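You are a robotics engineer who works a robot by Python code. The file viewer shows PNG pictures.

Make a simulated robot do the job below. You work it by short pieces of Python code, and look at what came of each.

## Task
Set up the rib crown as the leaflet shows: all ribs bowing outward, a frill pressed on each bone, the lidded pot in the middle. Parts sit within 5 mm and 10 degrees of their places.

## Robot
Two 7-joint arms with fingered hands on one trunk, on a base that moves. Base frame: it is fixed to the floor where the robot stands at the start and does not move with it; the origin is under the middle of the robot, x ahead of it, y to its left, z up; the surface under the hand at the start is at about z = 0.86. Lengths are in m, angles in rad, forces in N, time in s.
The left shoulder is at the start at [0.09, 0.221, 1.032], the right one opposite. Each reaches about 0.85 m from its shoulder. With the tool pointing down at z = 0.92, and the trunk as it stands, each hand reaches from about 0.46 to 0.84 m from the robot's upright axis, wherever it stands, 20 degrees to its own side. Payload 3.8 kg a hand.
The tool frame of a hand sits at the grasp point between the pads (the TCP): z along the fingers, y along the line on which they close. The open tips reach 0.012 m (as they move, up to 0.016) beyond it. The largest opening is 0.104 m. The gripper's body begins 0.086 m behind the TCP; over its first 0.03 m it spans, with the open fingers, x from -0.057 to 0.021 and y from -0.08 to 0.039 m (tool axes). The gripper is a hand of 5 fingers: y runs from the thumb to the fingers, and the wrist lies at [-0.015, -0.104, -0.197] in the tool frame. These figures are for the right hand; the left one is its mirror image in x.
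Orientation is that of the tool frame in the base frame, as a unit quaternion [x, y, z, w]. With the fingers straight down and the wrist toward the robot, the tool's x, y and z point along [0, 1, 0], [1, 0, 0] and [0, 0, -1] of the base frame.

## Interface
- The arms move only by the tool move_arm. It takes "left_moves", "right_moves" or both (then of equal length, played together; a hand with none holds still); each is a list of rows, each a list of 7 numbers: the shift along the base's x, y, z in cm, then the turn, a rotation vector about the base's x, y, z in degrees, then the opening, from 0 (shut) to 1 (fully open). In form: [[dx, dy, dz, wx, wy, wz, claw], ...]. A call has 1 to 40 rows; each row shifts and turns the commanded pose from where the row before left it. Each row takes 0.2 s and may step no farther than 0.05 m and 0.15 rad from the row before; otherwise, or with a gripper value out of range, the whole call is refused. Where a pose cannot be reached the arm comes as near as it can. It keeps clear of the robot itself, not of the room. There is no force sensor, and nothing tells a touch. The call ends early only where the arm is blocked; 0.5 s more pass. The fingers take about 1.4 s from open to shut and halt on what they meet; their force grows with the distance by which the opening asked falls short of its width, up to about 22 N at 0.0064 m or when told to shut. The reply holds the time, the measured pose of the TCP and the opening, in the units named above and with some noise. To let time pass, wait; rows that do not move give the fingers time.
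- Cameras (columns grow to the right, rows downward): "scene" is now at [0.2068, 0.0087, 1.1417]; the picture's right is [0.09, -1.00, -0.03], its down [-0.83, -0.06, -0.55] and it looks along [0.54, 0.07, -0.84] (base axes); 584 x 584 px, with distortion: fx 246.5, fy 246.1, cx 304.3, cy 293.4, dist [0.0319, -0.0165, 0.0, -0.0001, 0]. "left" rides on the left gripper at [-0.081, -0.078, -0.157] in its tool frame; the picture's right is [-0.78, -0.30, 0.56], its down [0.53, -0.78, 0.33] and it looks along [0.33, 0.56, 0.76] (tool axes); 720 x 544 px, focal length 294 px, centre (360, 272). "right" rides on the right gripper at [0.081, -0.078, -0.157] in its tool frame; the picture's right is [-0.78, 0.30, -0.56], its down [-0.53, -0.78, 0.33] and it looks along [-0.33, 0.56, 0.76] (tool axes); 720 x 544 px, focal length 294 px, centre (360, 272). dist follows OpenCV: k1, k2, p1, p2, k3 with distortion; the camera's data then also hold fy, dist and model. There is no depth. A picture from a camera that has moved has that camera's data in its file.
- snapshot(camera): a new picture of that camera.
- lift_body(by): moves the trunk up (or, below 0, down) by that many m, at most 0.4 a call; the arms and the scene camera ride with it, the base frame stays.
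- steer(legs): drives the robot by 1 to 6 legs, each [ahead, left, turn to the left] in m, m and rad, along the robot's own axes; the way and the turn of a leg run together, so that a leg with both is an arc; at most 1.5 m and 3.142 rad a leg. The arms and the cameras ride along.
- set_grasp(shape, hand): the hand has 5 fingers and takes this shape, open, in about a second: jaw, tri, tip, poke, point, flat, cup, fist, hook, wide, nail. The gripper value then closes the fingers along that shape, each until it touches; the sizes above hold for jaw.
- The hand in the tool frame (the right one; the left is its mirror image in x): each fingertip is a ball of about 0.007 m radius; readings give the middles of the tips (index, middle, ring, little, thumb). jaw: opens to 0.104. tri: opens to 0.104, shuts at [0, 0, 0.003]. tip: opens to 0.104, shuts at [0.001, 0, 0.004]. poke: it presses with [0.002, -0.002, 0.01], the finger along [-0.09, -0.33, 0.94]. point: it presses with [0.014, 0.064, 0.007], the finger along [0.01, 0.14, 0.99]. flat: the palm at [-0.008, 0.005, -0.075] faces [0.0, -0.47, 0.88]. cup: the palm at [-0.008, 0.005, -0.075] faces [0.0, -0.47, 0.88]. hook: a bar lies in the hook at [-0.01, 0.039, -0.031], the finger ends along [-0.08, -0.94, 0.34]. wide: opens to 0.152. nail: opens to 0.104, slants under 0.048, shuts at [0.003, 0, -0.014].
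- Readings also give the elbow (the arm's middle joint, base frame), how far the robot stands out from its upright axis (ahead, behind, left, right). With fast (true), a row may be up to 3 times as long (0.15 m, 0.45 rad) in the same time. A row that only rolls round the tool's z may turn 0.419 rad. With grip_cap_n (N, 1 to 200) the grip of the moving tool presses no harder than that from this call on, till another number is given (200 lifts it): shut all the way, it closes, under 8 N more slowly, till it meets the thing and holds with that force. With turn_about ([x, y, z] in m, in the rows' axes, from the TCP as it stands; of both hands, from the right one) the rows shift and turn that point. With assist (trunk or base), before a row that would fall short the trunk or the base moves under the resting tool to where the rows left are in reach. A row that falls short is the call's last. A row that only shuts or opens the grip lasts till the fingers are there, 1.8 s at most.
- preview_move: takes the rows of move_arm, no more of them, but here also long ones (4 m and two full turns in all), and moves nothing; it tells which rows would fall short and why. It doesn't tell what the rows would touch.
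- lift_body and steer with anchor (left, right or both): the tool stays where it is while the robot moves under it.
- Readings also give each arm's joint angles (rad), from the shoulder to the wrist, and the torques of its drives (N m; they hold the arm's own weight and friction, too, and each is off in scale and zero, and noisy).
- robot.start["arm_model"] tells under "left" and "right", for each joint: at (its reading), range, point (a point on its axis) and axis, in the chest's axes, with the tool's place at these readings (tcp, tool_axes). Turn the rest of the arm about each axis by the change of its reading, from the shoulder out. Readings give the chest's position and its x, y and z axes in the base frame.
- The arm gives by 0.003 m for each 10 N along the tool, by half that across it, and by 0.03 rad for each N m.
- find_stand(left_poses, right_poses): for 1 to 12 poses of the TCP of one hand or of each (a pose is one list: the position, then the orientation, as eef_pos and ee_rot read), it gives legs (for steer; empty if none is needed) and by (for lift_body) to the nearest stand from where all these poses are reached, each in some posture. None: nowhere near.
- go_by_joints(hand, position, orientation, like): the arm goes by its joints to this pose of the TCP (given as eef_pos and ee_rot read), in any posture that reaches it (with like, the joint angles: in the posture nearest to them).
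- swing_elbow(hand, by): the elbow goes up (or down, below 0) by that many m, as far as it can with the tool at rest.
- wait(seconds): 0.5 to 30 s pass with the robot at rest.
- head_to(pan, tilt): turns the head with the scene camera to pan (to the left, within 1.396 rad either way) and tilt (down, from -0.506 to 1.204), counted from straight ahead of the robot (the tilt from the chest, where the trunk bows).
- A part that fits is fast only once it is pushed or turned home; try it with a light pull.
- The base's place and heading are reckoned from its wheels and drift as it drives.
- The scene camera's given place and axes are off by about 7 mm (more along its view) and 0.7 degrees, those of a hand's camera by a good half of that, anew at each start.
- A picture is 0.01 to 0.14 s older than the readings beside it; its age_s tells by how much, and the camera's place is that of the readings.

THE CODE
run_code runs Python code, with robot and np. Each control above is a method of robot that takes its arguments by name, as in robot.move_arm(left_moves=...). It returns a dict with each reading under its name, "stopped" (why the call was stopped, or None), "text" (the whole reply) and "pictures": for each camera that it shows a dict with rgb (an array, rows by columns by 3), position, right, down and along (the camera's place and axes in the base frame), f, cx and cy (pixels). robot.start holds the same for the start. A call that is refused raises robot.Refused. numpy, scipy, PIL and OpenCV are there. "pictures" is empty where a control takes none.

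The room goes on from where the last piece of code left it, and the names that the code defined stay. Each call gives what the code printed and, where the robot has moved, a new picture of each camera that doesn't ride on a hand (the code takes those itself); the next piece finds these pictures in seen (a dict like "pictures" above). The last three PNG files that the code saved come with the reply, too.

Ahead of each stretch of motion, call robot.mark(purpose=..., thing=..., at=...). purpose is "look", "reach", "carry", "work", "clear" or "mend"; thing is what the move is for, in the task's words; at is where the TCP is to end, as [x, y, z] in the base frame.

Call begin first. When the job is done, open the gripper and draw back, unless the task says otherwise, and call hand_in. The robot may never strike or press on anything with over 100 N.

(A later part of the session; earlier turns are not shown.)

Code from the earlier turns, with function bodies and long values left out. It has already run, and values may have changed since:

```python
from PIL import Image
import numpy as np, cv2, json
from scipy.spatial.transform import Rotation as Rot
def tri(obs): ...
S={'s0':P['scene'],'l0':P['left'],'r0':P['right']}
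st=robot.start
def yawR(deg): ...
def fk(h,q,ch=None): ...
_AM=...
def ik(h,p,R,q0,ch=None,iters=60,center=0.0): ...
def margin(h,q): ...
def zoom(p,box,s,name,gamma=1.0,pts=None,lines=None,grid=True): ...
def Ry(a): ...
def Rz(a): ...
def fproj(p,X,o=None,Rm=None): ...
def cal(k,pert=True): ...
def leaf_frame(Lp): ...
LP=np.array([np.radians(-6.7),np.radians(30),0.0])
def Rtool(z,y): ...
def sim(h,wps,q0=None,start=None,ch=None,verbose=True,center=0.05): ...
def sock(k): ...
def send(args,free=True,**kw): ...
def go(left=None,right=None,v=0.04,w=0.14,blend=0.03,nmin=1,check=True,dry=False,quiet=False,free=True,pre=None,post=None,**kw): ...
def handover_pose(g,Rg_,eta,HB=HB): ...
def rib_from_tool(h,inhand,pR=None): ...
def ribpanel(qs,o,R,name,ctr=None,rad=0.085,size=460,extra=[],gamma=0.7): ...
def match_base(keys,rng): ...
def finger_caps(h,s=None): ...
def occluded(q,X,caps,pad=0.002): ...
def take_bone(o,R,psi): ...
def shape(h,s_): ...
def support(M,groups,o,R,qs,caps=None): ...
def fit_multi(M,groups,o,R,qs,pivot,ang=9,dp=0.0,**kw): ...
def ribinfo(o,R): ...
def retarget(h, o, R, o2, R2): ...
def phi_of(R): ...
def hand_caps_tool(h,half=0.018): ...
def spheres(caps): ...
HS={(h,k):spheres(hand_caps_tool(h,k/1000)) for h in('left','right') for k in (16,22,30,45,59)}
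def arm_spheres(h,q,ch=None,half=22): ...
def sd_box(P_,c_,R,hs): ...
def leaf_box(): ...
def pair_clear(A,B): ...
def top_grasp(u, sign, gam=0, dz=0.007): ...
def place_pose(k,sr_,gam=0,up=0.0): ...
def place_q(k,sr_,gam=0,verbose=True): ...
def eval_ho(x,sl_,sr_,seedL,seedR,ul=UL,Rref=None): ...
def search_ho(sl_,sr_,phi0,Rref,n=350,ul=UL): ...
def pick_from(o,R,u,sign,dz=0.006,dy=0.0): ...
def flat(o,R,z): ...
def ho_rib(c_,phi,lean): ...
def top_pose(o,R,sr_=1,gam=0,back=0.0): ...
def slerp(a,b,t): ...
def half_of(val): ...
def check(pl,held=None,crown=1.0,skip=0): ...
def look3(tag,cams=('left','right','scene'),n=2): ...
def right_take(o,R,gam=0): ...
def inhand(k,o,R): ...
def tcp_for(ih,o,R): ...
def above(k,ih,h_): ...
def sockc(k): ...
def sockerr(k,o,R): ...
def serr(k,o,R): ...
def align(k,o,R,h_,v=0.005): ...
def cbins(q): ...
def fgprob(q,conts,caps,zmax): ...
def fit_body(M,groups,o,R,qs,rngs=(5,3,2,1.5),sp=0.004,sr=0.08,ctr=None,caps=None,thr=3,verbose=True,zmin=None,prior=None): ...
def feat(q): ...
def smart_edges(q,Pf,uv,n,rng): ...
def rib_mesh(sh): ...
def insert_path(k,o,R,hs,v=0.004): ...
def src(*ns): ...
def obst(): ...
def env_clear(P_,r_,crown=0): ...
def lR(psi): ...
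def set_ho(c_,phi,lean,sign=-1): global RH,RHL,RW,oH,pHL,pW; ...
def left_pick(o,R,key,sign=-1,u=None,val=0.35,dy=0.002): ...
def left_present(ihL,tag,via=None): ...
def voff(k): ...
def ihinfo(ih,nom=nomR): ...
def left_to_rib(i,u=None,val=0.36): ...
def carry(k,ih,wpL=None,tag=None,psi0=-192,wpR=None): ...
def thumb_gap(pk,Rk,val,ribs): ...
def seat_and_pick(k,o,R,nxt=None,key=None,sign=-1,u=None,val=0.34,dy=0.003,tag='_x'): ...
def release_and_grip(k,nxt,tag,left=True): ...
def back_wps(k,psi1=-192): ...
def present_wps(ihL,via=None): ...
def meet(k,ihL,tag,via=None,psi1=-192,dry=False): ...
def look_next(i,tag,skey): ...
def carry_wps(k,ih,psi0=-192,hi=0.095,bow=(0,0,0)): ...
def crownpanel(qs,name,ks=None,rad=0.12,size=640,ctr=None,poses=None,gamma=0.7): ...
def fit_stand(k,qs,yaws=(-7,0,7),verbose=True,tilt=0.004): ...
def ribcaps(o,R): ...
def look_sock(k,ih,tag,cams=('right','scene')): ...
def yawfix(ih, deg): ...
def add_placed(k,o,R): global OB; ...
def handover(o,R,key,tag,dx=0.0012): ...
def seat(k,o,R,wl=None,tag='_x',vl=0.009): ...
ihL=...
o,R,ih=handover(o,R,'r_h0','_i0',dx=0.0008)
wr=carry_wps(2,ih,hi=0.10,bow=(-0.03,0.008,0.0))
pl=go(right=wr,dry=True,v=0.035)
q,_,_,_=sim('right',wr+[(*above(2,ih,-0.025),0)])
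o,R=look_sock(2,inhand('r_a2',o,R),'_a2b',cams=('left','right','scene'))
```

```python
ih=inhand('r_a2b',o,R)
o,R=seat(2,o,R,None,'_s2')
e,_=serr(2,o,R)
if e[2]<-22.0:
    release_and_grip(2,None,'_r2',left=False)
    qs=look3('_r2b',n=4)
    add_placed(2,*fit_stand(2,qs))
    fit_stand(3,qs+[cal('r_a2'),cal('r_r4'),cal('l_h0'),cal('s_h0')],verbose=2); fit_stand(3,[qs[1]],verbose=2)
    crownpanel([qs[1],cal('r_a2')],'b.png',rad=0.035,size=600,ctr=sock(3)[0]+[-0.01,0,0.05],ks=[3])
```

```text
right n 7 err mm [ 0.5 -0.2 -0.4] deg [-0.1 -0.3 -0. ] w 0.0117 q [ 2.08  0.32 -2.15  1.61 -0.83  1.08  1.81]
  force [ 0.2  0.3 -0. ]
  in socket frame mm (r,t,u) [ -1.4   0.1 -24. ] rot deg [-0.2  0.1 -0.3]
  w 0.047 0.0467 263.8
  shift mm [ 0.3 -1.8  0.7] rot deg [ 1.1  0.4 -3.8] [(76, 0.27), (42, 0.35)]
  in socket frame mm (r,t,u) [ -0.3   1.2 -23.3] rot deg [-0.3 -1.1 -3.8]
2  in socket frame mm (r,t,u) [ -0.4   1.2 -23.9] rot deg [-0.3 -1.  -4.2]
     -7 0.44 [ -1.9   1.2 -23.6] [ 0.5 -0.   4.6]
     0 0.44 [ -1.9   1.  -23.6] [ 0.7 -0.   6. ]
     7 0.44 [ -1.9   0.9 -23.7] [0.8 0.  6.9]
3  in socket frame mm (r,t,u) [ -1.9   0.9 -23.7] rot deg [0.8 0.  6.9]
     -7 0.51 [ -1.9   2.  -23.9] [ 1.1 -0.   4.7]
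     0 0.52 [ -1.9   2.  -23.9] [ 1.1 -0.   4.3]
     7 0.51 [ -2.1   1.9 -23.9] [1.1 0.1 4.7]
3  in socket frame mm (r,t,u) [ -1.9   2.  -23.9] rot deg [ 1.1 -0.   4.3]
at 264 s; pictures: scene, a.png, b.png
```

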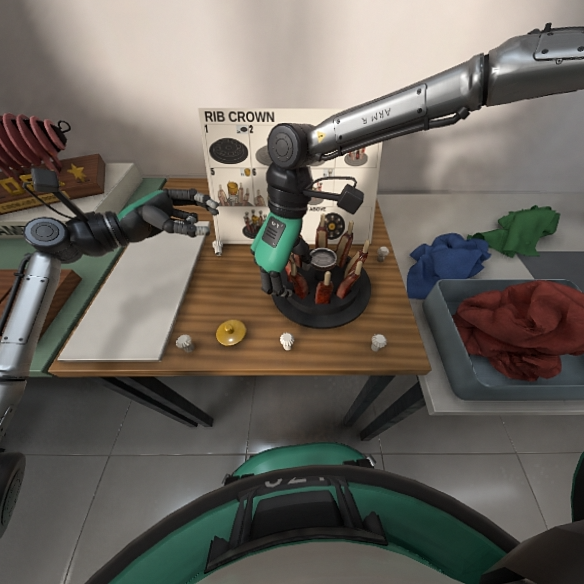

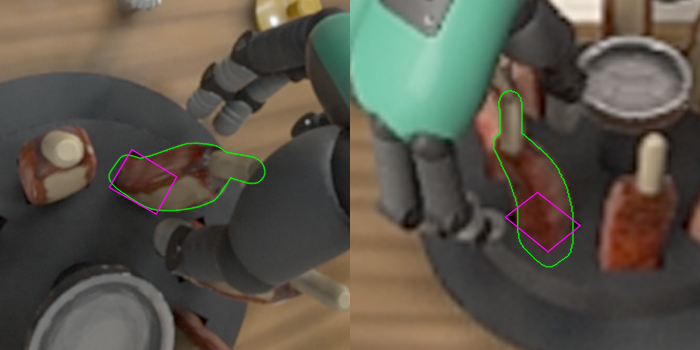

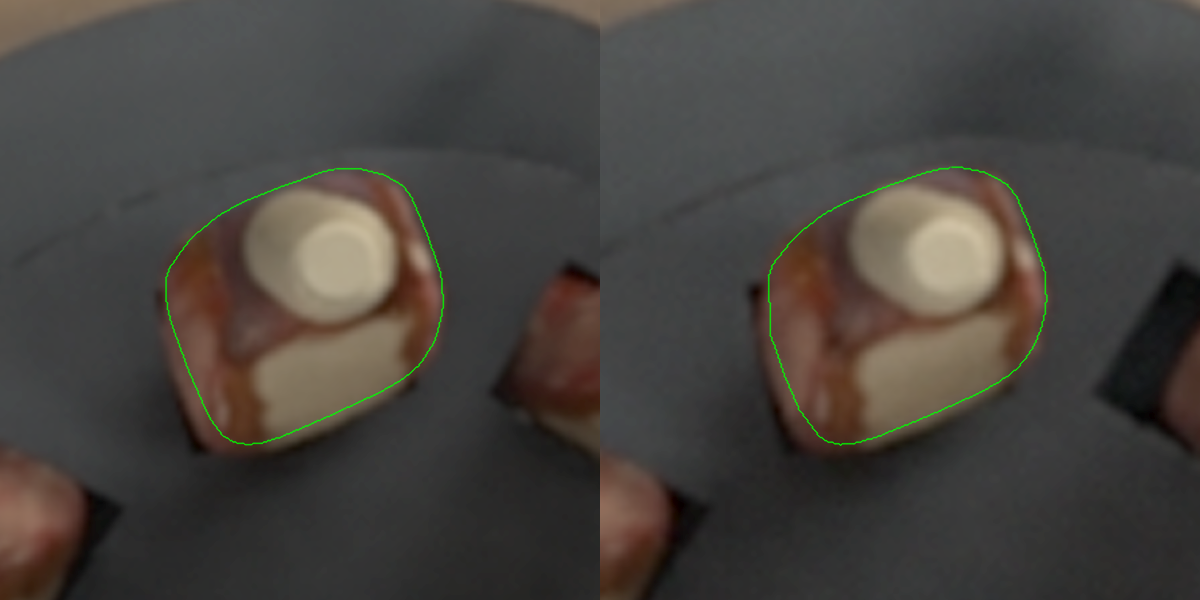

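```python
POT=np.array([0.759,-0.181,0.88]); O_,e_,d_=leaf_frame(LP); n_=np.cross(e_,d_)
print('leaf',O_.round(3),e_.round(3),d_.round(3),[(O_+a*e_+b*d_).round(3) for a in (0,0.422) for b in (0,0.302)])
vis=[]
for k in S:
    try: q=cal(k)
    except Exception: continue
    c_=q['position']; z=(POT-c_)@q['along']; uv=fproj(q,POT); h_,w_=q['rgb'].shape[:2]
    if z<0.05 or not(0<uv[0]<w_ and 0<uv[1]<h_): continue
    t=((O_-c_)@n_)/((POT-c_)@n_); X=c_+t*(POT-c_)-O_; hid=0<t<1 and 0<X@e_<0.422 and 0<X@d_<0.302
    if not hid: vis.append(k); print(k,c_.round(2),uv.round())
for i,k in enumerate(vis[:2]): Image.fromarray(S[k]['rgb']).save('ab'[i]+'.png')
print(_AM['right'][3].round(2)); p,R_,pts,axs=fk('right',st['right_joint angles']); print(pts.round(3),np.linalg.norm(np.diff(pts,axis=0),axis=1).round(3))
print(robot.start['chest position'],robot.start['chest axes'],robot.start['trunk travel left (down, up)'],robot.start['stands out'])
```

```text
leaf [0.55  0.124 0.858] [-0.137 -0.991  0.   ] [ 0.496 -0.069  0.866] [array([0.55 , 0.124, 0.858]), array([0.699, 0.104, 1.119]), array([ 0.492, -0.294,  0.858]), array([ 0.642, -0.314,  1.119])]
l2 [0.65 0.3  1.14] [570. 244.]
[[-1.15  2.97]
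 [-0.4   2.57]
 [-2.57  2.57]
 [ 0.03  2.51]
 [-2.86  2.86]
 [-2.01  2.01]
 [-3.    3.  ]]
[[-0.08  -0.181  1.199]
 [-0.082 -0.25   1.199]
 [-0.007 -0.28   1.232]
 [ 0.183 -0.326  1.299]
 [ 0.256 -0.252  1.267]
 [ 0.357 -0.076  1.176]
 [ 0.346 -0.064  1.123]] [0.069 0.088 0.206 0.109 0.223 0.055]
[0.0519, -0.0001, 1.0426] [[0.9592, 0.0, -0.2826], [0.0, 1.0, 0.0], [0.2826, 0.0, 0.9592]] [-0.125, 0.331] [0.615, 0.316, 0.524, 0.478]
at 264 s; pictures: a.png
```

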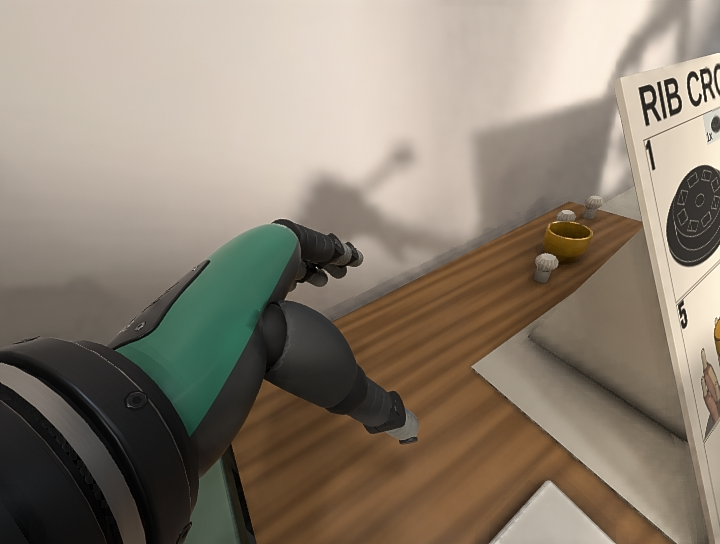

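```python
def fs(p,R,h='right'):
    try:
        r=robot.find_stand(**{h+'_poses':[list(map(float,p))+R.as_quat().tolist()]}); return r['text'][:420]
    except Exception as e: return 'ERR '+str(e)[:200]
for p,R_ in (((0.759,-0.181,0.885),yawR(0)),((0.759,-0.181,0.885),lR(0)),((0.85,-0.181,0.885),lR(0)),((0.95,-0.181,0.885),lR(0)),((1.05,-0.181,0.885),lR(0)),((0.759,-0.181,0.885),yawR(90))):
    print(p,fs(p,R_))
print({k:v for k,v in robot.start.items() if k not in ('pictures','arm_model','text')}.keys())
print(robot.start['text'][:1500])
```

```text
(0.759, -0.181, 0.885) legs: [[0.15, 0.075, 0.0], [0.0, 0.0, 0.262]]
by: -0.1
(0.759, -0.181, 0.885) legs: [[0.15, 0.075, 0.0], [0.0, 0.0, 1.047]]
by: -0.1
(0.85, -0.181, 0.885) legs: [[0.15, 0.075, 0.0], [0.0, 0.0, 1.047]]
by: -0.1
(0.95, -0.181, 0.885) legs: None
by: None
(1.05, -0.181, 0.885) legs: None
by: None
(0.759, -0.181, 0.885) legs: [[0.15, 0.075, 0.0], [0.0, 0.0, 1.047]]
by: -0.1
dict_keys(['stopped', 't', 'left_eef_pos', 'left_ee_rot', 'left_grip_width', 'left_shape', 'left_fingertips', 'left_joint angles', 'left_joint torques', 'left_elbow', 'right_eef_pos', 'right_ee_rot', 'right_grip_width', 'right_shape', 'right_fingertips', 'right_joint angles', 'right_joint torques', 'right_elbow', 'trunk travel left (down, up)', 'robot x, y, heading', 'stands out', 'chest position', 'chest axes', 'head pan, tilt'])
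t: 0.0
left_eef_pos: [0.4797, 0.2283, 1.118]
left_ee_rot: [0.707, 0.707, 0.0, 0.0]
left_grip_width: 0.1038
left_shape: jaw
left_fingertips: [[-0.0066, 0.0577, 0.0027], [0.0111, 0.0591, 0.0036], [0.0272, 0.0596, 0.0002], [0.0432, 0.0564, -0.019], [0.0004, -0.0595, 0.0014]]
left_joint angles: [1.963, 0.935, -0.757, 1.932, 1.388, -2.011, 0.827]
left_joint torques: [8.08, 0.26, 4.44, -1.66, -0.74, 0.75, 0.12]
left_elbow: [0.2783, 0.4418, 1.0768]
right_eef_pos: [0.5387, -0.2026, 1.1556]
right_ee_rot: [0.708, 0.706, 0.0, 0.0]
right_grip_width: 0.1036
right_shape: jaw
right_fingertips: [[0.0056, 0.0574, 0.0041], [-0.0116, 0.0589, 0.0041], [-0.0285, 0.059, 0.0003], [-0.0432, 0.0576, -0.0193], [0.0, -0.0591, 0.0019]]
right_joint angles: [2.107, 0.728, -0.887, 1.62, -1.868, 1.979, -2.414]
right_joint torques: [14.17, -1.63, 5.46, -0.6, -0.38, -0.75, -0.02]
right_elbow: [0.3142, -0.3996, 1.1062]
trunk travel left (down, up): [-0.125, 0.331]
robot x, y, heading: [0.0001, 0.0011, -0.001]
stands out: [0.615, 0.316, 0.524, 0.478]
chest position: [0.0519, -0.0001, 1.0426]
chest axes: [[0.9592, 0.0, -0.2826], [0.0, 1.0, 0.0], [0.2826, 0.0, 0.9592]]
head pan, tilt: [0.096, 0.707]
at 264 s; pictures: scene
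```

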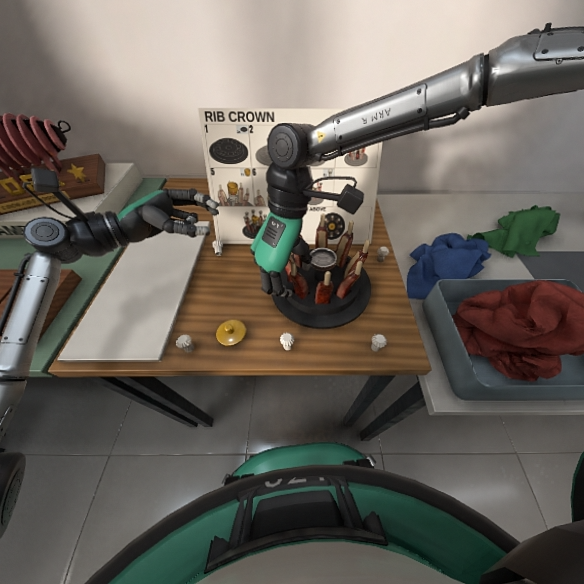

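```python
def fs2(pl,pr,R):
    r=robot.find_stand(left_poses=[list(map(float,pl))+R.as_quat().tolist()],right_poses=[list(map(float,pr))+R.as_quat().tolist()]); return r['text'].replace('\n',' ')
Rf=Rtool([1,0,-0.5],[0,0,1])
print((Rf.apply([-0.015,-0.104,-0.197])).round(3))
for z in (1.4,1.15):
  for x in (0.8,0.85,0.9,0.95,1.0,1.05):
    print(z,x,fs2((x,0.22,z),(x,-0.22,z),Rf))
# pictures that show the robot's own base
for k in S:
    q=cal(k); ob=np.array(S[k]['st']['robot x, y, heading']) if 'robot x, y, heading' in S[k].get('st',{}) else None
    if ob is None: continue
    P_=np.array([ob[0]+0.2,ob[1],0.2]); z=(P_-q['position'])@q['along']; uv=fproj(q,P_); h_,w_=q['rgb'].shape[:2]
    if q['cam']!='scene' and z>0.1 and 60<uv[0]<w_-60 and 40<uv[1]<h_-40: print(k,q['position'].round(2),uv.round(),end='; ')
```

```text
[-0.223 -0.015 -0.005]
1.4 0.8 legs: [[0.15, 0.075, 0.0]] by: 0.0
1.4 0.85 legs: None by: None
1.4 0.9 legs: None by: None
1.4 0.95 legs: None by: None
1.4 1.0 legs: None by: None
1.4 1.05 legs: None by: None
1.15 0.8 legs: [[0.15, 0.075, 0.0]] by: -0.1
1.15 0.85 legs: [[0.15, 0.075, 0.0]] by: -0.1
1.15 0.9 legs: [[0.15, 0.075, 0.0]] by: -0.1
1.15 0.95 legs: None by: None
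1.15 1.0 legs: None by: None
1.15 1.05 legs: None by: None
r3 [ 0.29 -0.03  1.3 ] [ 66. 478.]; l8 [0.22 0.17 1.07] [637. 263.]; l9 [0.22 0.17 1.02] [659. 245.]; l10 [0.22 0.17 1.02] [660. 245.]; l11 [0.21 0.17 1.06] [657. 254.]; r11 [0.3  0.04 1.26] [ 62. 495.]; r_a1 [ 0.29 -0.06  1.17] [145. 253.]; r_a2 [ 0.27 -0.14  1.17] [234. 223.]; r_a3 [ 0.29 -0.2   1.17] [308. 239.]; r_a4 [ 0.38 -0.22  1.17] [332. 317.]; r_b4 [ 0.49 -0.07  1.37] [327. 241.]; r_b5 [ 0.5  -0.03  1.29] [352. 234.]; r_b6 [ 0.5  -0.03  1.29] [352. 234.]; r_b7 [ 0.45 -0.06  1.17] [164. 391.]; r_b8 [ 0.43 -0.04  1.16] [119. 397.]; r_b9 [ 0.44 -0.04  1.14] [138. 401.]; r_b10 [ 0.44 -0.04  1.13] [136. 404.]; r_b11 [ 0.44 -0.05  1.13] [136. 405.]; r_b12 [ 0.44 -0.04  1.13] [137. 403.]; c0r [ 0.44 -0.04  1.13] [136. 403.]; r_c1 [ 0.44 -0.04  1.13] [136. 403.]; r_h6 [ 0.38 -0.12  1.29] [195. 184.]; r_i6 [ 0.4  -0.1   1.22] [193. 170.]; r_a5 [ 0.45 -0.19  1.17] [302. 386.]; r_s5 [ 0.45 -0.19  1.13] [307. 391.]; r_r5 [ 0.45 -0.19  1.13] [307. 392.]; r_h5 [ 0.38 -0.12  1.29] [195. 184.]; r_i5 [ 0.4  -0.11  1.22] [196. 162.]; r_s1 [ 0.3  -0.06  1.13] [151. 253.]; r_r1 [ 0.3  -0.06  1.13] [151. 253.]; r_h4 [ 0.38 -0.12  1.29] [194. 186.]; r_i4 [ 0.4  -0.11  1.22] [190. 157.]; r_s3 [ 0.3  -0.2   1.14] [320. 249.]; r_r3 [ 0.3  -0.2   1.14] [320. 248.]; r_h3 [ 0.38 -0.12  1.29] [196. 185.]; r_h3b [ 0.38 -0.12  1.29] [196. 186.]; r_i3 [ 0.38 -0.1   1.22] [208. 159.]; r_a6 [ 0.48 -0.14  1.17] [259. 410.]; r_s6 [ 0.48 -0.14  1.13] [259. 415.]; r_r6 [ 0.48 -0.14  1.13] [259. 415.]; r_h2 [ 0.38 -0.12  1.29] [194. 183.]; r_i2 [ 0.4  -0.1   1.22] [200. 174.]; r_s4 [ 0.38 -0.23  1.13] [333. 317.]; r_r4 [ 0.38 -0.23  1.13] [333. 318.]; r_h1 [ 0.49 -0.07  1.34] [330. 243.]; r_i1 [ 0.51 -0.03  1.28] [332. 238.]; r_a0 [ 0.36 -0.02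  1.17] [107. 330.]; r_s0 [ 0.36 -0.02  1.13] [104. 328.]; r_r0 [ 0.36 -0.02  1.13] [103. 328.]; r_h0 [ 0.38 -0.12  1.29] [193. 185.]; r_i0 [ 0.41 -0.11  1.22] [194. 168.]; r_a2b [ 0.27 -0.14  1.17] [234. 223.]; r_s2 [ 0.27 -0.13  1.14] [242. 225.]; r_r2 [ 0.27 -0.13  1.14] [243. 225.]; r_r2b [ 0.27 -0.13  1.14] [242. 225.];
at 264 s; pictures: scene
```

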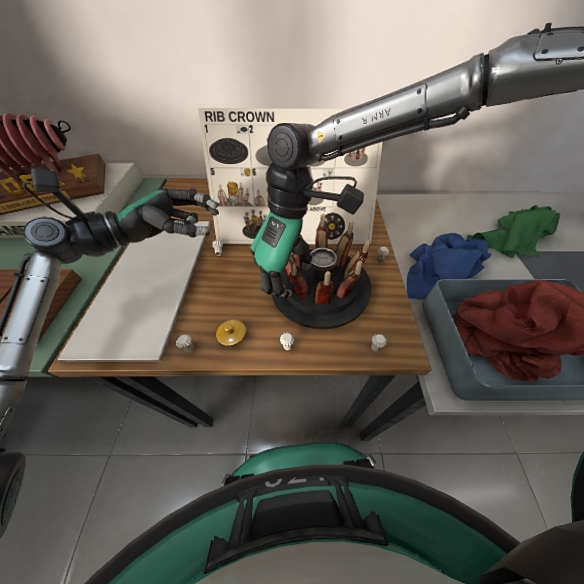

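```python
for k,n in (('r_b4','a'),('r_h6','b'),('r_i1','c')):
    zoom(S[k],(0,0,720,544),1.6,n+'.png',0.6,grid=True)
```

```text
at 264 s; pictures: a.png, b.png, c.png
```

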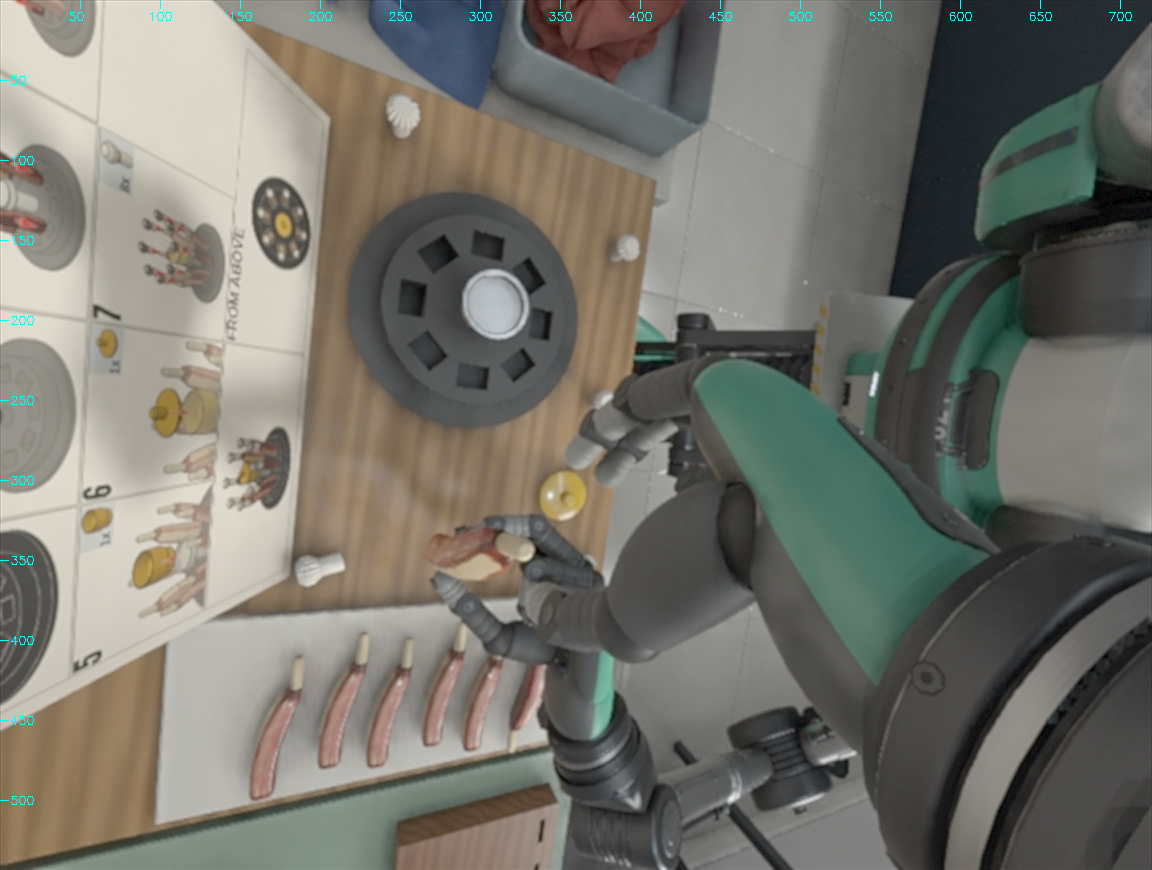

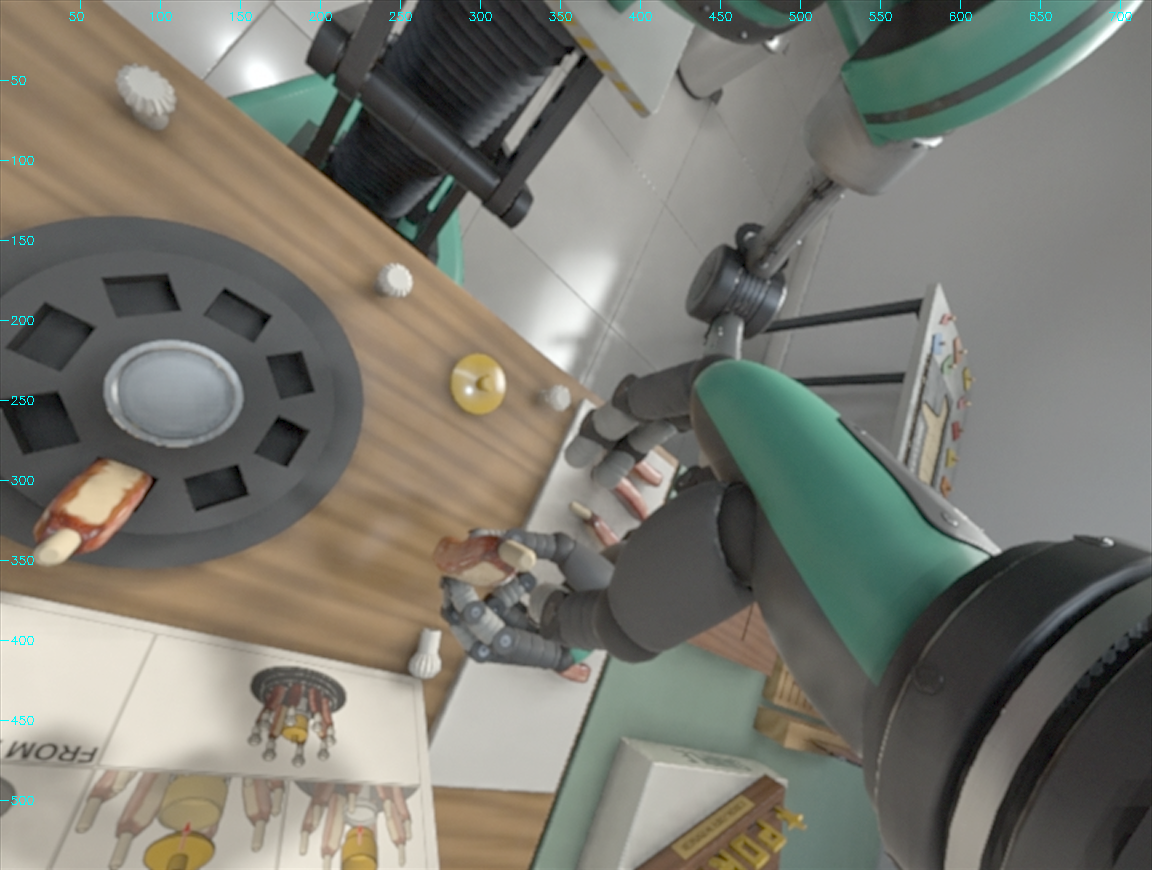

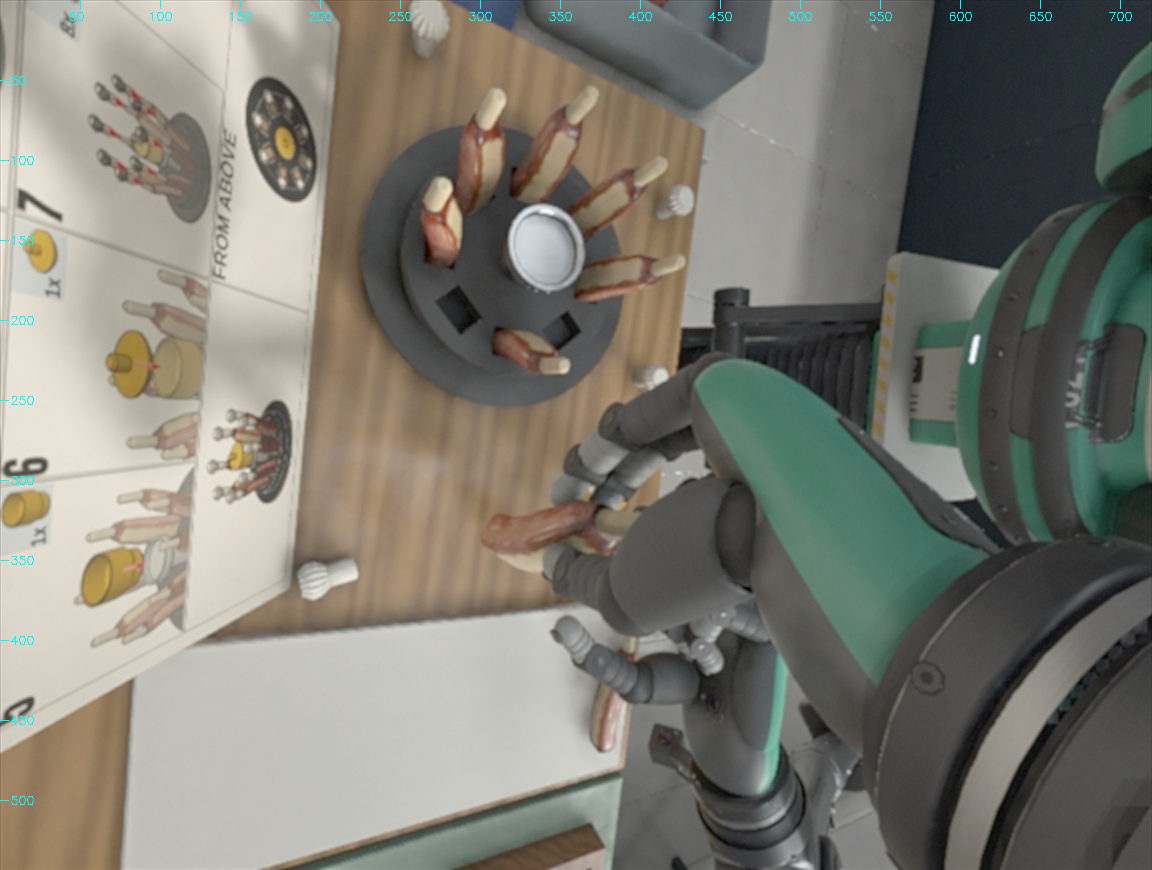

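```python
def T(*obs): 
    X,res=tri([(cal(k),u/1.6,v/1.6) for k,u,v in obs]); return X.round(3),res
print('platform RF',T(('r_b4',826,292),('r_i1',890,255)))
print('bar R',T(('r_b4',690,318),('r_i1',732,293),('r_h6',328,45)))
print(st['robot x, y, heading'],st['chest position'])
for k,n in (('r_s6','a'),('r_s4','b'),('r_a3','c')):
    zoom(S[k],(0,0,720,544),1.6,n+'.png',0.6,grid=True)
```

```text
platform RF (array([-0.064, -0.173,  0.94 ]), [array([-0.2, -0.5]), array([0.3, 0.5])])
bar R (array([ 0.016, -0.15 ,  0.779]), [array([1.3, 0.3]), array([0. , 0.6]), array([-2.5,  1. ])])
[-0.1133, -0.028, -0.031] [-0.1152, -0.0277, 1.2019]
at 264 s; pictures: a.png, b.png, c.png
```

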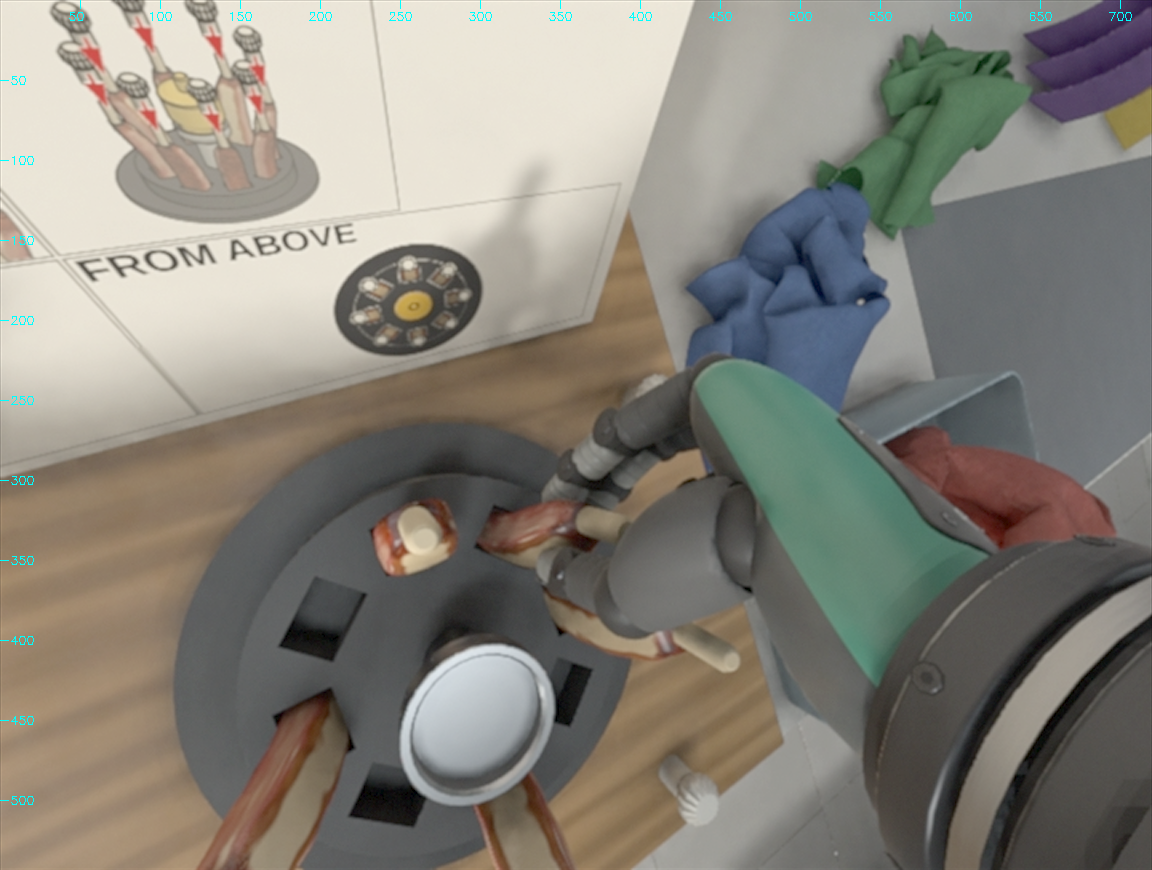

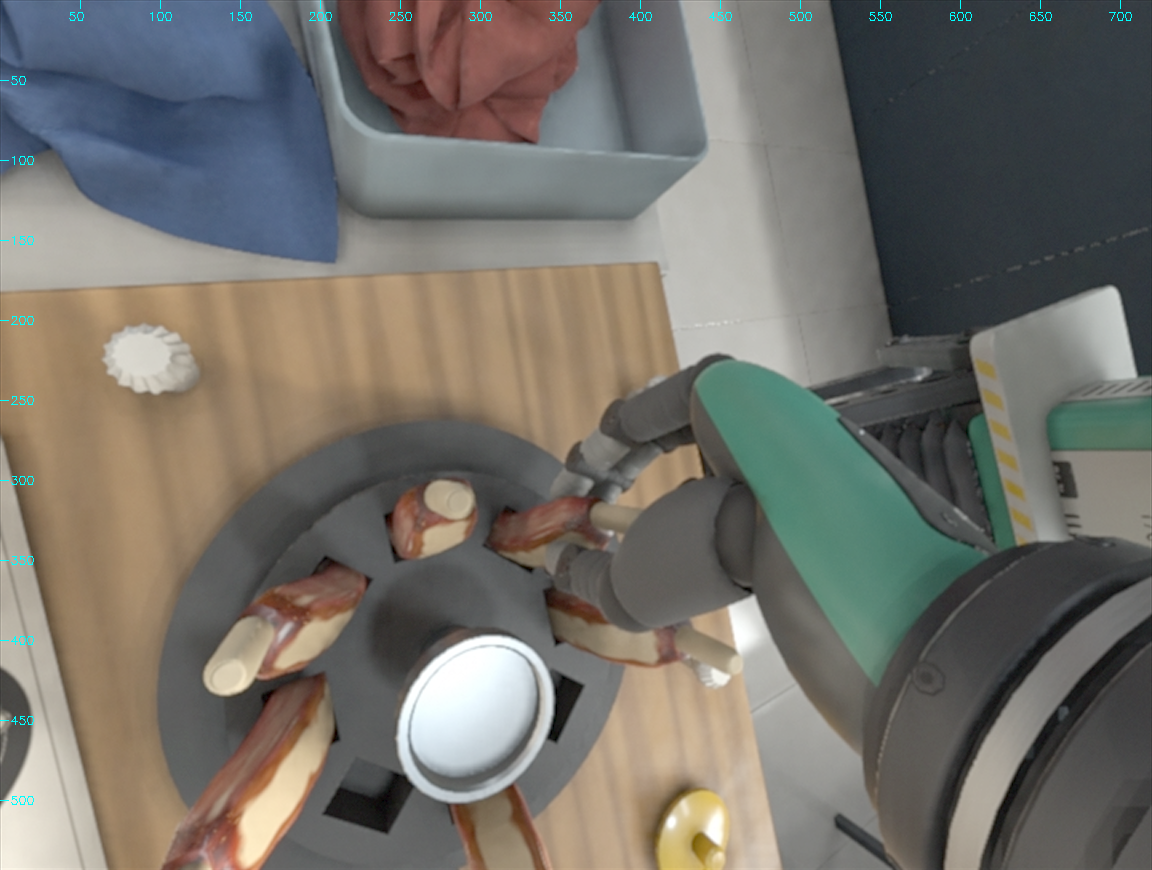

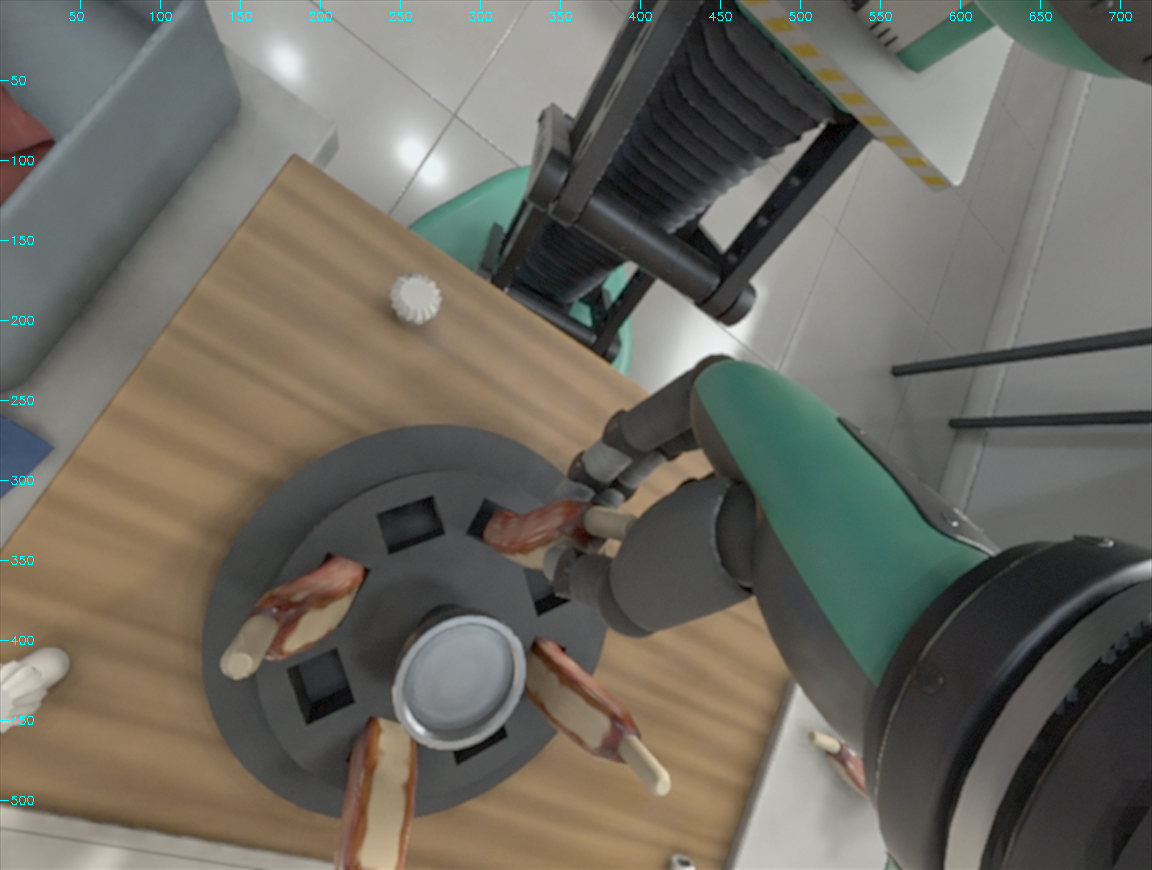

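```python
import time
O_,e_,d_=leaf_frame(LP); bk=np.array([-e_[1],e_[0],0]); bk*=np.sign(bk[0])
WALL=[np.array([0.83,-0.385,0]),np.array([-0.988,0.154,0])]
def sd_wedge(P_):
    Q=P_-O_; a=Q@e_; b=Q@bk; z=Q[:,2]
    A=np.array([0.19,0.0]);B=np.array([0.125,0.217]); n=np.array([B[1]-A[1],A[0]-B[0]]); n/=np.linalg.norm(n)
    d1=(np.c_[b,z]-A)@n; d2=-b*0.866+z*0.5; d3=np.abs(a-0.211)-0.115
    D=np.c_[d1,d2,d3,z-0.217]; return np.where(D.max(1)>0,np.linalg.norm(np.maximum(np.c_[np.max(D[:,[0,1,3]],axis=1),d3],0),axis=1),D.max(1))
FAR={'fA':np.array([0.753,-0.095]),'pot':np.array([0.759,-0.181]),'fB':np.array([0.785,-0.238]),'fC':np.array([0.772,-0.33])}
def far_clear(P_,r_):
    return {'leaflet':float((sd_box(P_,*leaf_box())-r_).min()),'wedge':float((sd_wedge(P_)-r_).min()),'wall':float(((P_-WALL[0])@WALL[1]-r_).min()),'table':float((P_[:,2]-r_-0.861+0.015).min())}
def chest_h(bx,by,th,h):
    pt=np.radians(np.interp(h,[-0.125,0,0.15,0.22,0.33],[26,16.4,5.1,0,0])); C=Ry(np.degrees(pt)).as_matrix()
    c_=np.array([-0.03+0.29*np.sin(pt),0,0.764+h+0.29*np.cos(pt)]); Rm=Rz(th).as_matrix(); return np.array([bx,by,0])+Rm@c_,Rm@C
def fast_eval(q,ch,tgt,half):
    p,R,pts,axs=fk('right',q,ch); A=arm_spheres('right',q,ch,half); c=far_clear(*A); return p,R,c
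def search_far(ch,tgt,half,n=60,maxlean=50,seed=0,zt=0.895):
    rg=np.random.default_rng(seed); best=None; tp=np.r_[tgt,zt]
    def ev(psi,lx,ly,q0):
        R=Rot.from_rotvec(np.radians([lx,ly,0]))*yawR(psi); q,e=ik('right',tp,R,q0,ch,iters=16,center=0.1)
        c=far_clear(*arm_spheres('right',q,ch,half)); m=margin('right',q); lean=np.hypot(lx,ly)
        return min(min(c.values()),0.04)-5*e-0.1*max(0,0.3-m)-0.0002*lean-0.002*max(0,lean-maxlean),q,c,m,e
    for i in range(n):
        if i<n//3: x=np.array([rg.uniform(-200,110),rg.normal(0,22),rg.normal(5,15)]); q0=np.array([rg.uniform(0.8,2.4),rg.uniform(0.3,1.5),rg.uniform(-2,0),0.7,rg.uniform(-2,1),rg.uniform(0.3,1.2),rg.uniform(-2.5,2.5)])
        else: s_=1.1-i/n; x=best[1]+rg.normal(0,1,3)*[25,10,10]*s_; q0=best[2][1]+rg.normal(0,0.25*s_,7)
        r=ev(*x,q0)
        if best is None or r[0]>best[0]: best=(r[0],x,r)
    return best
print(list(HS.keys())); t0=time.time()
for stand in ((0.02,0.04,60,0.33),(0.03,0.04,40,0.33),(0.02,0.02,60,0.22),(0.02,0.02,35,0.15),(0.02,0.02,60,0.12),(0.02,0.0,30,0.0)):
    ch=chest_h(*stand); print(stand)
    for nm in ('fA','pot','fC'):
        b=search_far(ch,FAR[nm],half_of(0.75 if nm=='pot' else 0.42),n=90); print('  ',nm,round(b[0],3),b[1].round(),b[2][1].round(1),{k:round(v,3) for k,v in b[2][2].items()},round(b[2][3],2),round(b[2][4],3))
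print(time.time()-t0)
```

```text
[('left', 16), ('left', 22), ('left', 30), ('left', 45), ('left', 59), ('right', 16), ('right', 22), ('right', 30), ('right', 45), ('right', 59)]
(0.02, 0.04, 60, 0.33)
   fA 0.004 [-56.  20.  21.] [ 0.5  1.2 -1.1  0.6 -1.4  1.1 -1.8] {'leaflet': 0.01, 'wedge': 0.024, 'wall': 0.011, 'table': 0.02} 0.6 0.0
   pot 0.009 [-46.  15.  21.] [ 0.6  1.3 -1.5  0.6 -1.1  0.8 -2.2] {'leaflet': 0.014, 'wedge': 0.028, 'wall': 0.017, 'table': 0.015} 0.58 0.0
   fC 0.004 [-12.  15. -10.] [-0.1  1.3 -1.7  0.6  1.7  0.6  1.6] {'leaflet': 0.007, 'wedge': 0.039, 'wall': 0.007, 'table': 0.029} 0.58 0.0
(0.03, 0.04, 40, 0.33)
   fA -0.015 [-5. -3. 24.] [ 0.8  0.7 -0.7  0.4  0.8 -1.   0.4] {'leaflet': -0.01, 'wedge': 0.013, 'wall': 0.05, 'table': 0.022} 0.36 0.0
   pot -0.005 [ 27. -15.  16.] [ 1.1  1.  -2.   0.5 -0.9  0.7  2.7] {'leaflet': -0.001, 'wedge': 0.012, 'wall': 0.028, 'table': 0.017} 0.3 0.0
   fC 0.005 [-17.  15. -11.] [ 0.5  1.3 -1.5  0.7  0.8  0.2  1.8] {'leaflet': 0.008, 'wedge': 0.04, 'wall': 0.009, 'table': 0.03} 0.67 0.0
(0.02, 0.02, 60, 0.22)
   fA 0.001 [ 52. -18.  26.] [ 1.1  1.4 -1.6  0.7 -0.9  1.2  2.4] {'leaflet': 0.008, 'wedge': 0.03, 'wall': 0.03, 'table': 0.017} 0.56 0.0
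   pot 0.004 [ 92. -16.   4.] [ 1.   1.5 -1.9  0.5 -0.4  1.3  1.3] {'leaflet': 0.007, 'wedge': 0.029, 'wall': 0.02, 'table': 0.021} 0.47 0.0
   fC 0.003 [27. 11.  2.] [ 0.   1.4 -2.1  0.4  1.4  1.1  1.6] {'leaflet': 0.005, 'wedge': 0.083, 'wall': 0.006, 'table': 0.031} 0.35 0.0
(0.02, 0.02, 35, 0.15)
   fA -0.022 [102. -12.  -1.] [ 1.4  0.8 -1.3  0.4 -1.3  1.5  1.5] {'leaflet': -0.02, 'wedge': 0.016, 'wall': 0.036, 'table': 0.027} 0.4 0.0
   pot -0.014 [-14.   5.  17.] [-0.9  2.1  0.2  1.2  2.  -0.8  0.7] {'leaflet': -0.01, 'wedge': 0.017, 'wall': 0.019, 'table': 0.02} 0.3 0.0
   fC 0.008 [38. 11. -4.] [ 1.3  1.4 -1.7  0.6 -0.3  0.9  1.8] {'leaflet': 0.011, 'wedge': 0.1, 'wall': 0.011, 'table': 0.027} 0.61 0.0
(0.02, 0.02, 60, 0.12)
   fA -0.002 [-141.   -2.  -10.] [-0.6  2.1 -0.4  1.1 -0.7  1.4 -0.2] {'leaflet': 0.001, 'wedge': 0.001, 'wall': 0.001, 'table': 0.029} 0.42 0.0
   pot 0.001 [-141.   -2.  -17.] [-0.3  2.1 -0.8  1.2 -0.8  1.2 -0.3] {'leaflet': 0.006, 'wedge': 0.005, 'wall': 0.004, 'table': 0.022} 0.44 0.0
   fC -0.004 [15. -8. 13.] [ 0.2  2.  -1.6  1.   0.3  0.7  2.1] {'leaflet': 0.0, 'wedge': 0.048, 'wall': -0.001, 'table': 0.025} 0.55 0.0
(0.02, 0.0, 30, 0.0)
   fA -0.032 [-22.   1.  -3.] [ 1.3  1.2 -0.7  1.8  0.7 -1.7  1.2] {'leaflet': -0.031, 'wedge': -0.032, 'wall': 0.063, 'table': 0.031} 0.31 0.0
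   pot -0.026 [-63.  -4.   1.] [-0.4  2.2  0.4  1.5  1.5 -1.5  1.9] {'leaflet': -0.025, 'wedge': -0.006, 'wall': 0.049, 'table': 0.03} 0.32 0.0
   fC 0.028 [ 78.  -2. -19.] [ 1.7  1.6 -1.2  1.  -1.   1.3  1.6] {'leaflet': 0.053, 'wedge': 0.095, 'wall': 0.032, 'table': 0.031} 0.68 0.0
7.578562498092651
at 264 s; pictures: none, as the robot has not moved
```

```python
ks=list(S.keys()); print([(k,S[k].get('st',{}).get('t')) for k in ks[:30]])
t2=S['l2'].get('st',{}).get('t')
same=[k for k in ks if S[k].get('st',{}).get('t')==t2]; print(same)
zoom(S['l2'],(260,60,700,420),2.6,'a.png',1.0)
for k,n in zip([k for k in same if k!='l2'],'bc'): zoom(S[k],(0,0,S[k]['rgb'].shape[1],S[k]['rgb'].shape[0]),1.7,n+'.png',1.0)
```

```text
[('s0', 0.0), ('l0', 0.0), ('r0', 0.0), ('s1', 0.0), ('s2', 0.0), ('l1', 4.8), ('s3', 4.8), ('l2', 6.7), ('s4', 6.7), ('l3', 8.9), ('s5', 11.3), ('l4', 11.3), ('r1', 11.3), ('s6', 12.9), ('s7', 16.6), ('l5', 16.6), ('r2', 16.6), ('r3', 18.6), ('s8', 18.6), ('r4', 20.6), ('s9', 20.6), ('l6', 20.6), ('r5', 21.8), ('s10', 21.8), ('l7', 21.8), ('r5b', 21.8), ('s10b', 21.8), ('l8', 24.8), ('r6', 24.8), ('s11', 24.8)]
['l2', 's4']
at 264 s; pictures: a.png, b.png
```

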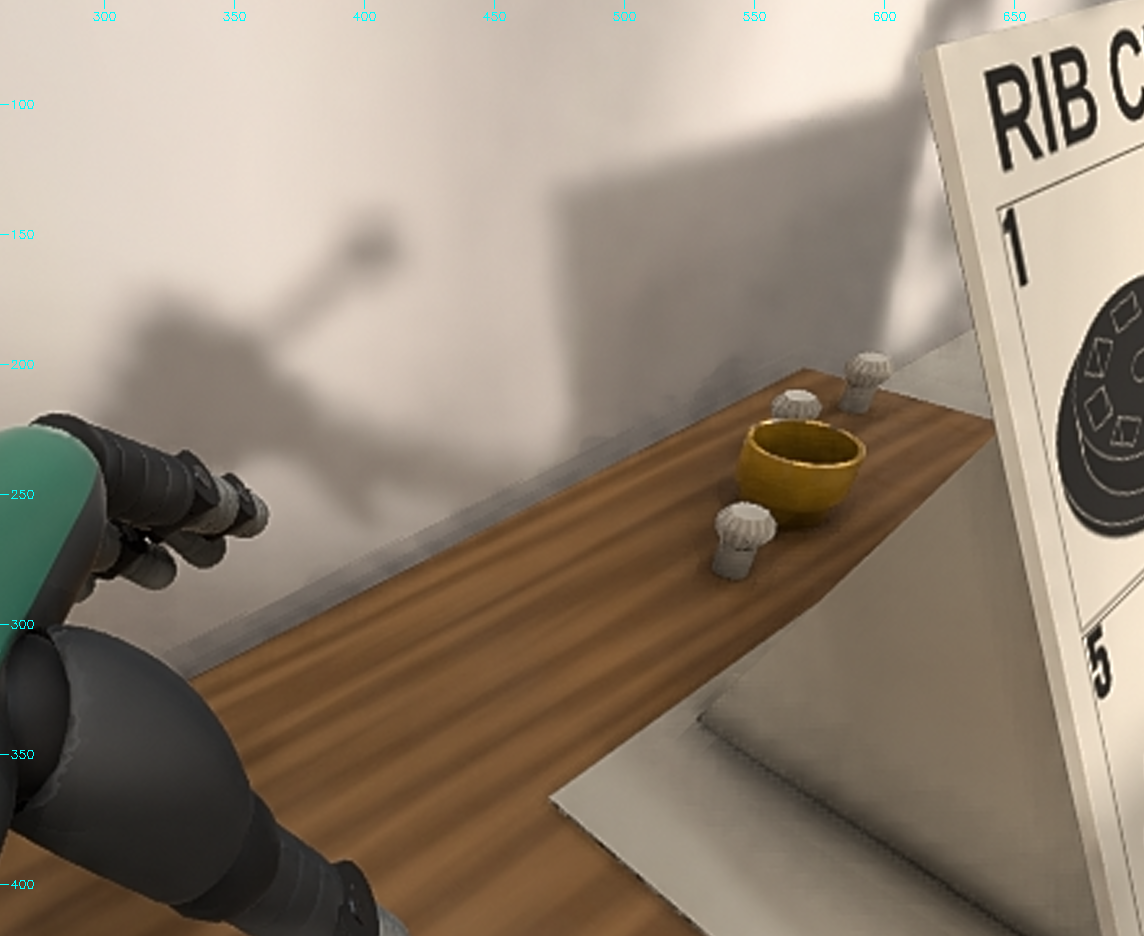

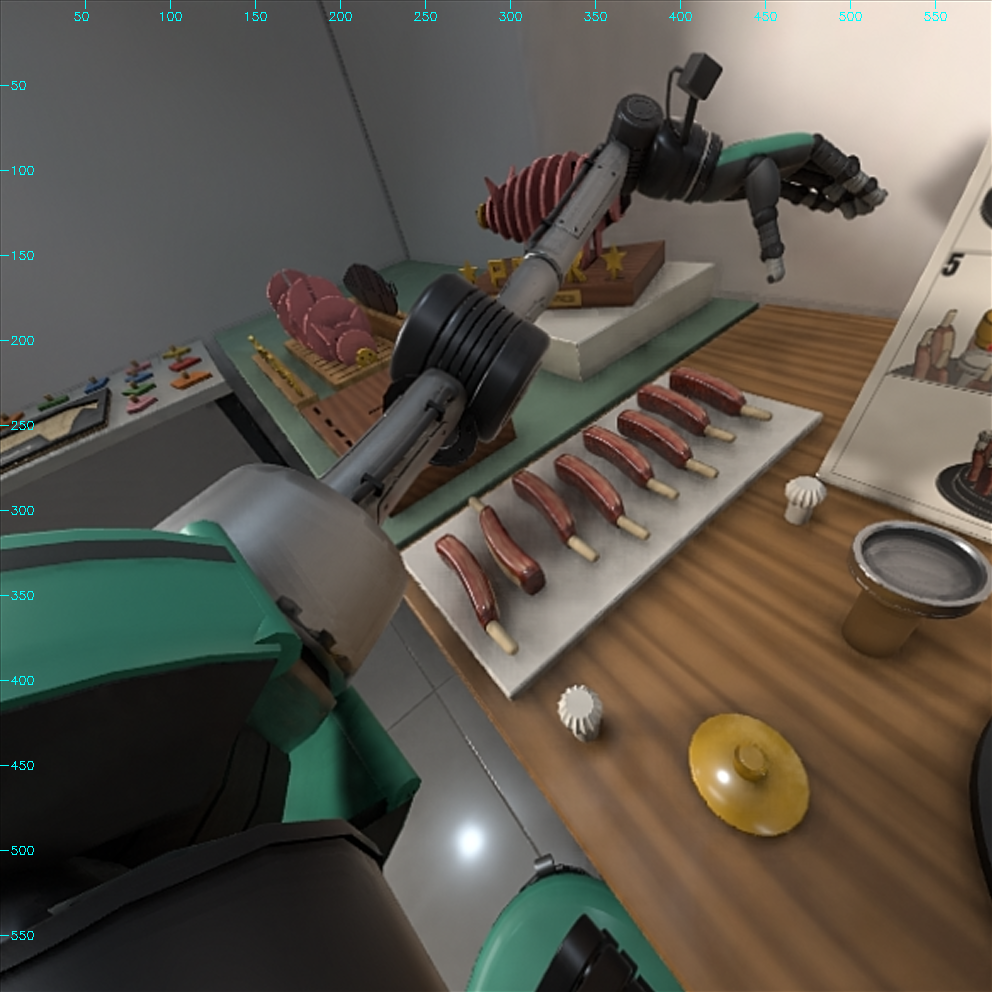

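```python
ims=[]
for k in ('s_p6','s_i6','s_h1','s_i1','s_a5','s_a6','s_a1','s_a3'):
    im=zoom(S[k],(300,0,584,200),1.6,None,1.6); cv2.putText(im,k,(60,60),0,0.7,(255,0,0),2); ims.append(im)
Image.fromarray(np.vstack([np.hstack(ims[i:i+3]) if i<6 else np.hstack(ims[6:]+[ims[0]*0]) for i in (0,3,6)])).save('a.png')
zoom(S['s_p6'],(370,50,540,200),5,'b.png',1.8);
```

```text
at 264 s; pictures: a.png, b.png
```

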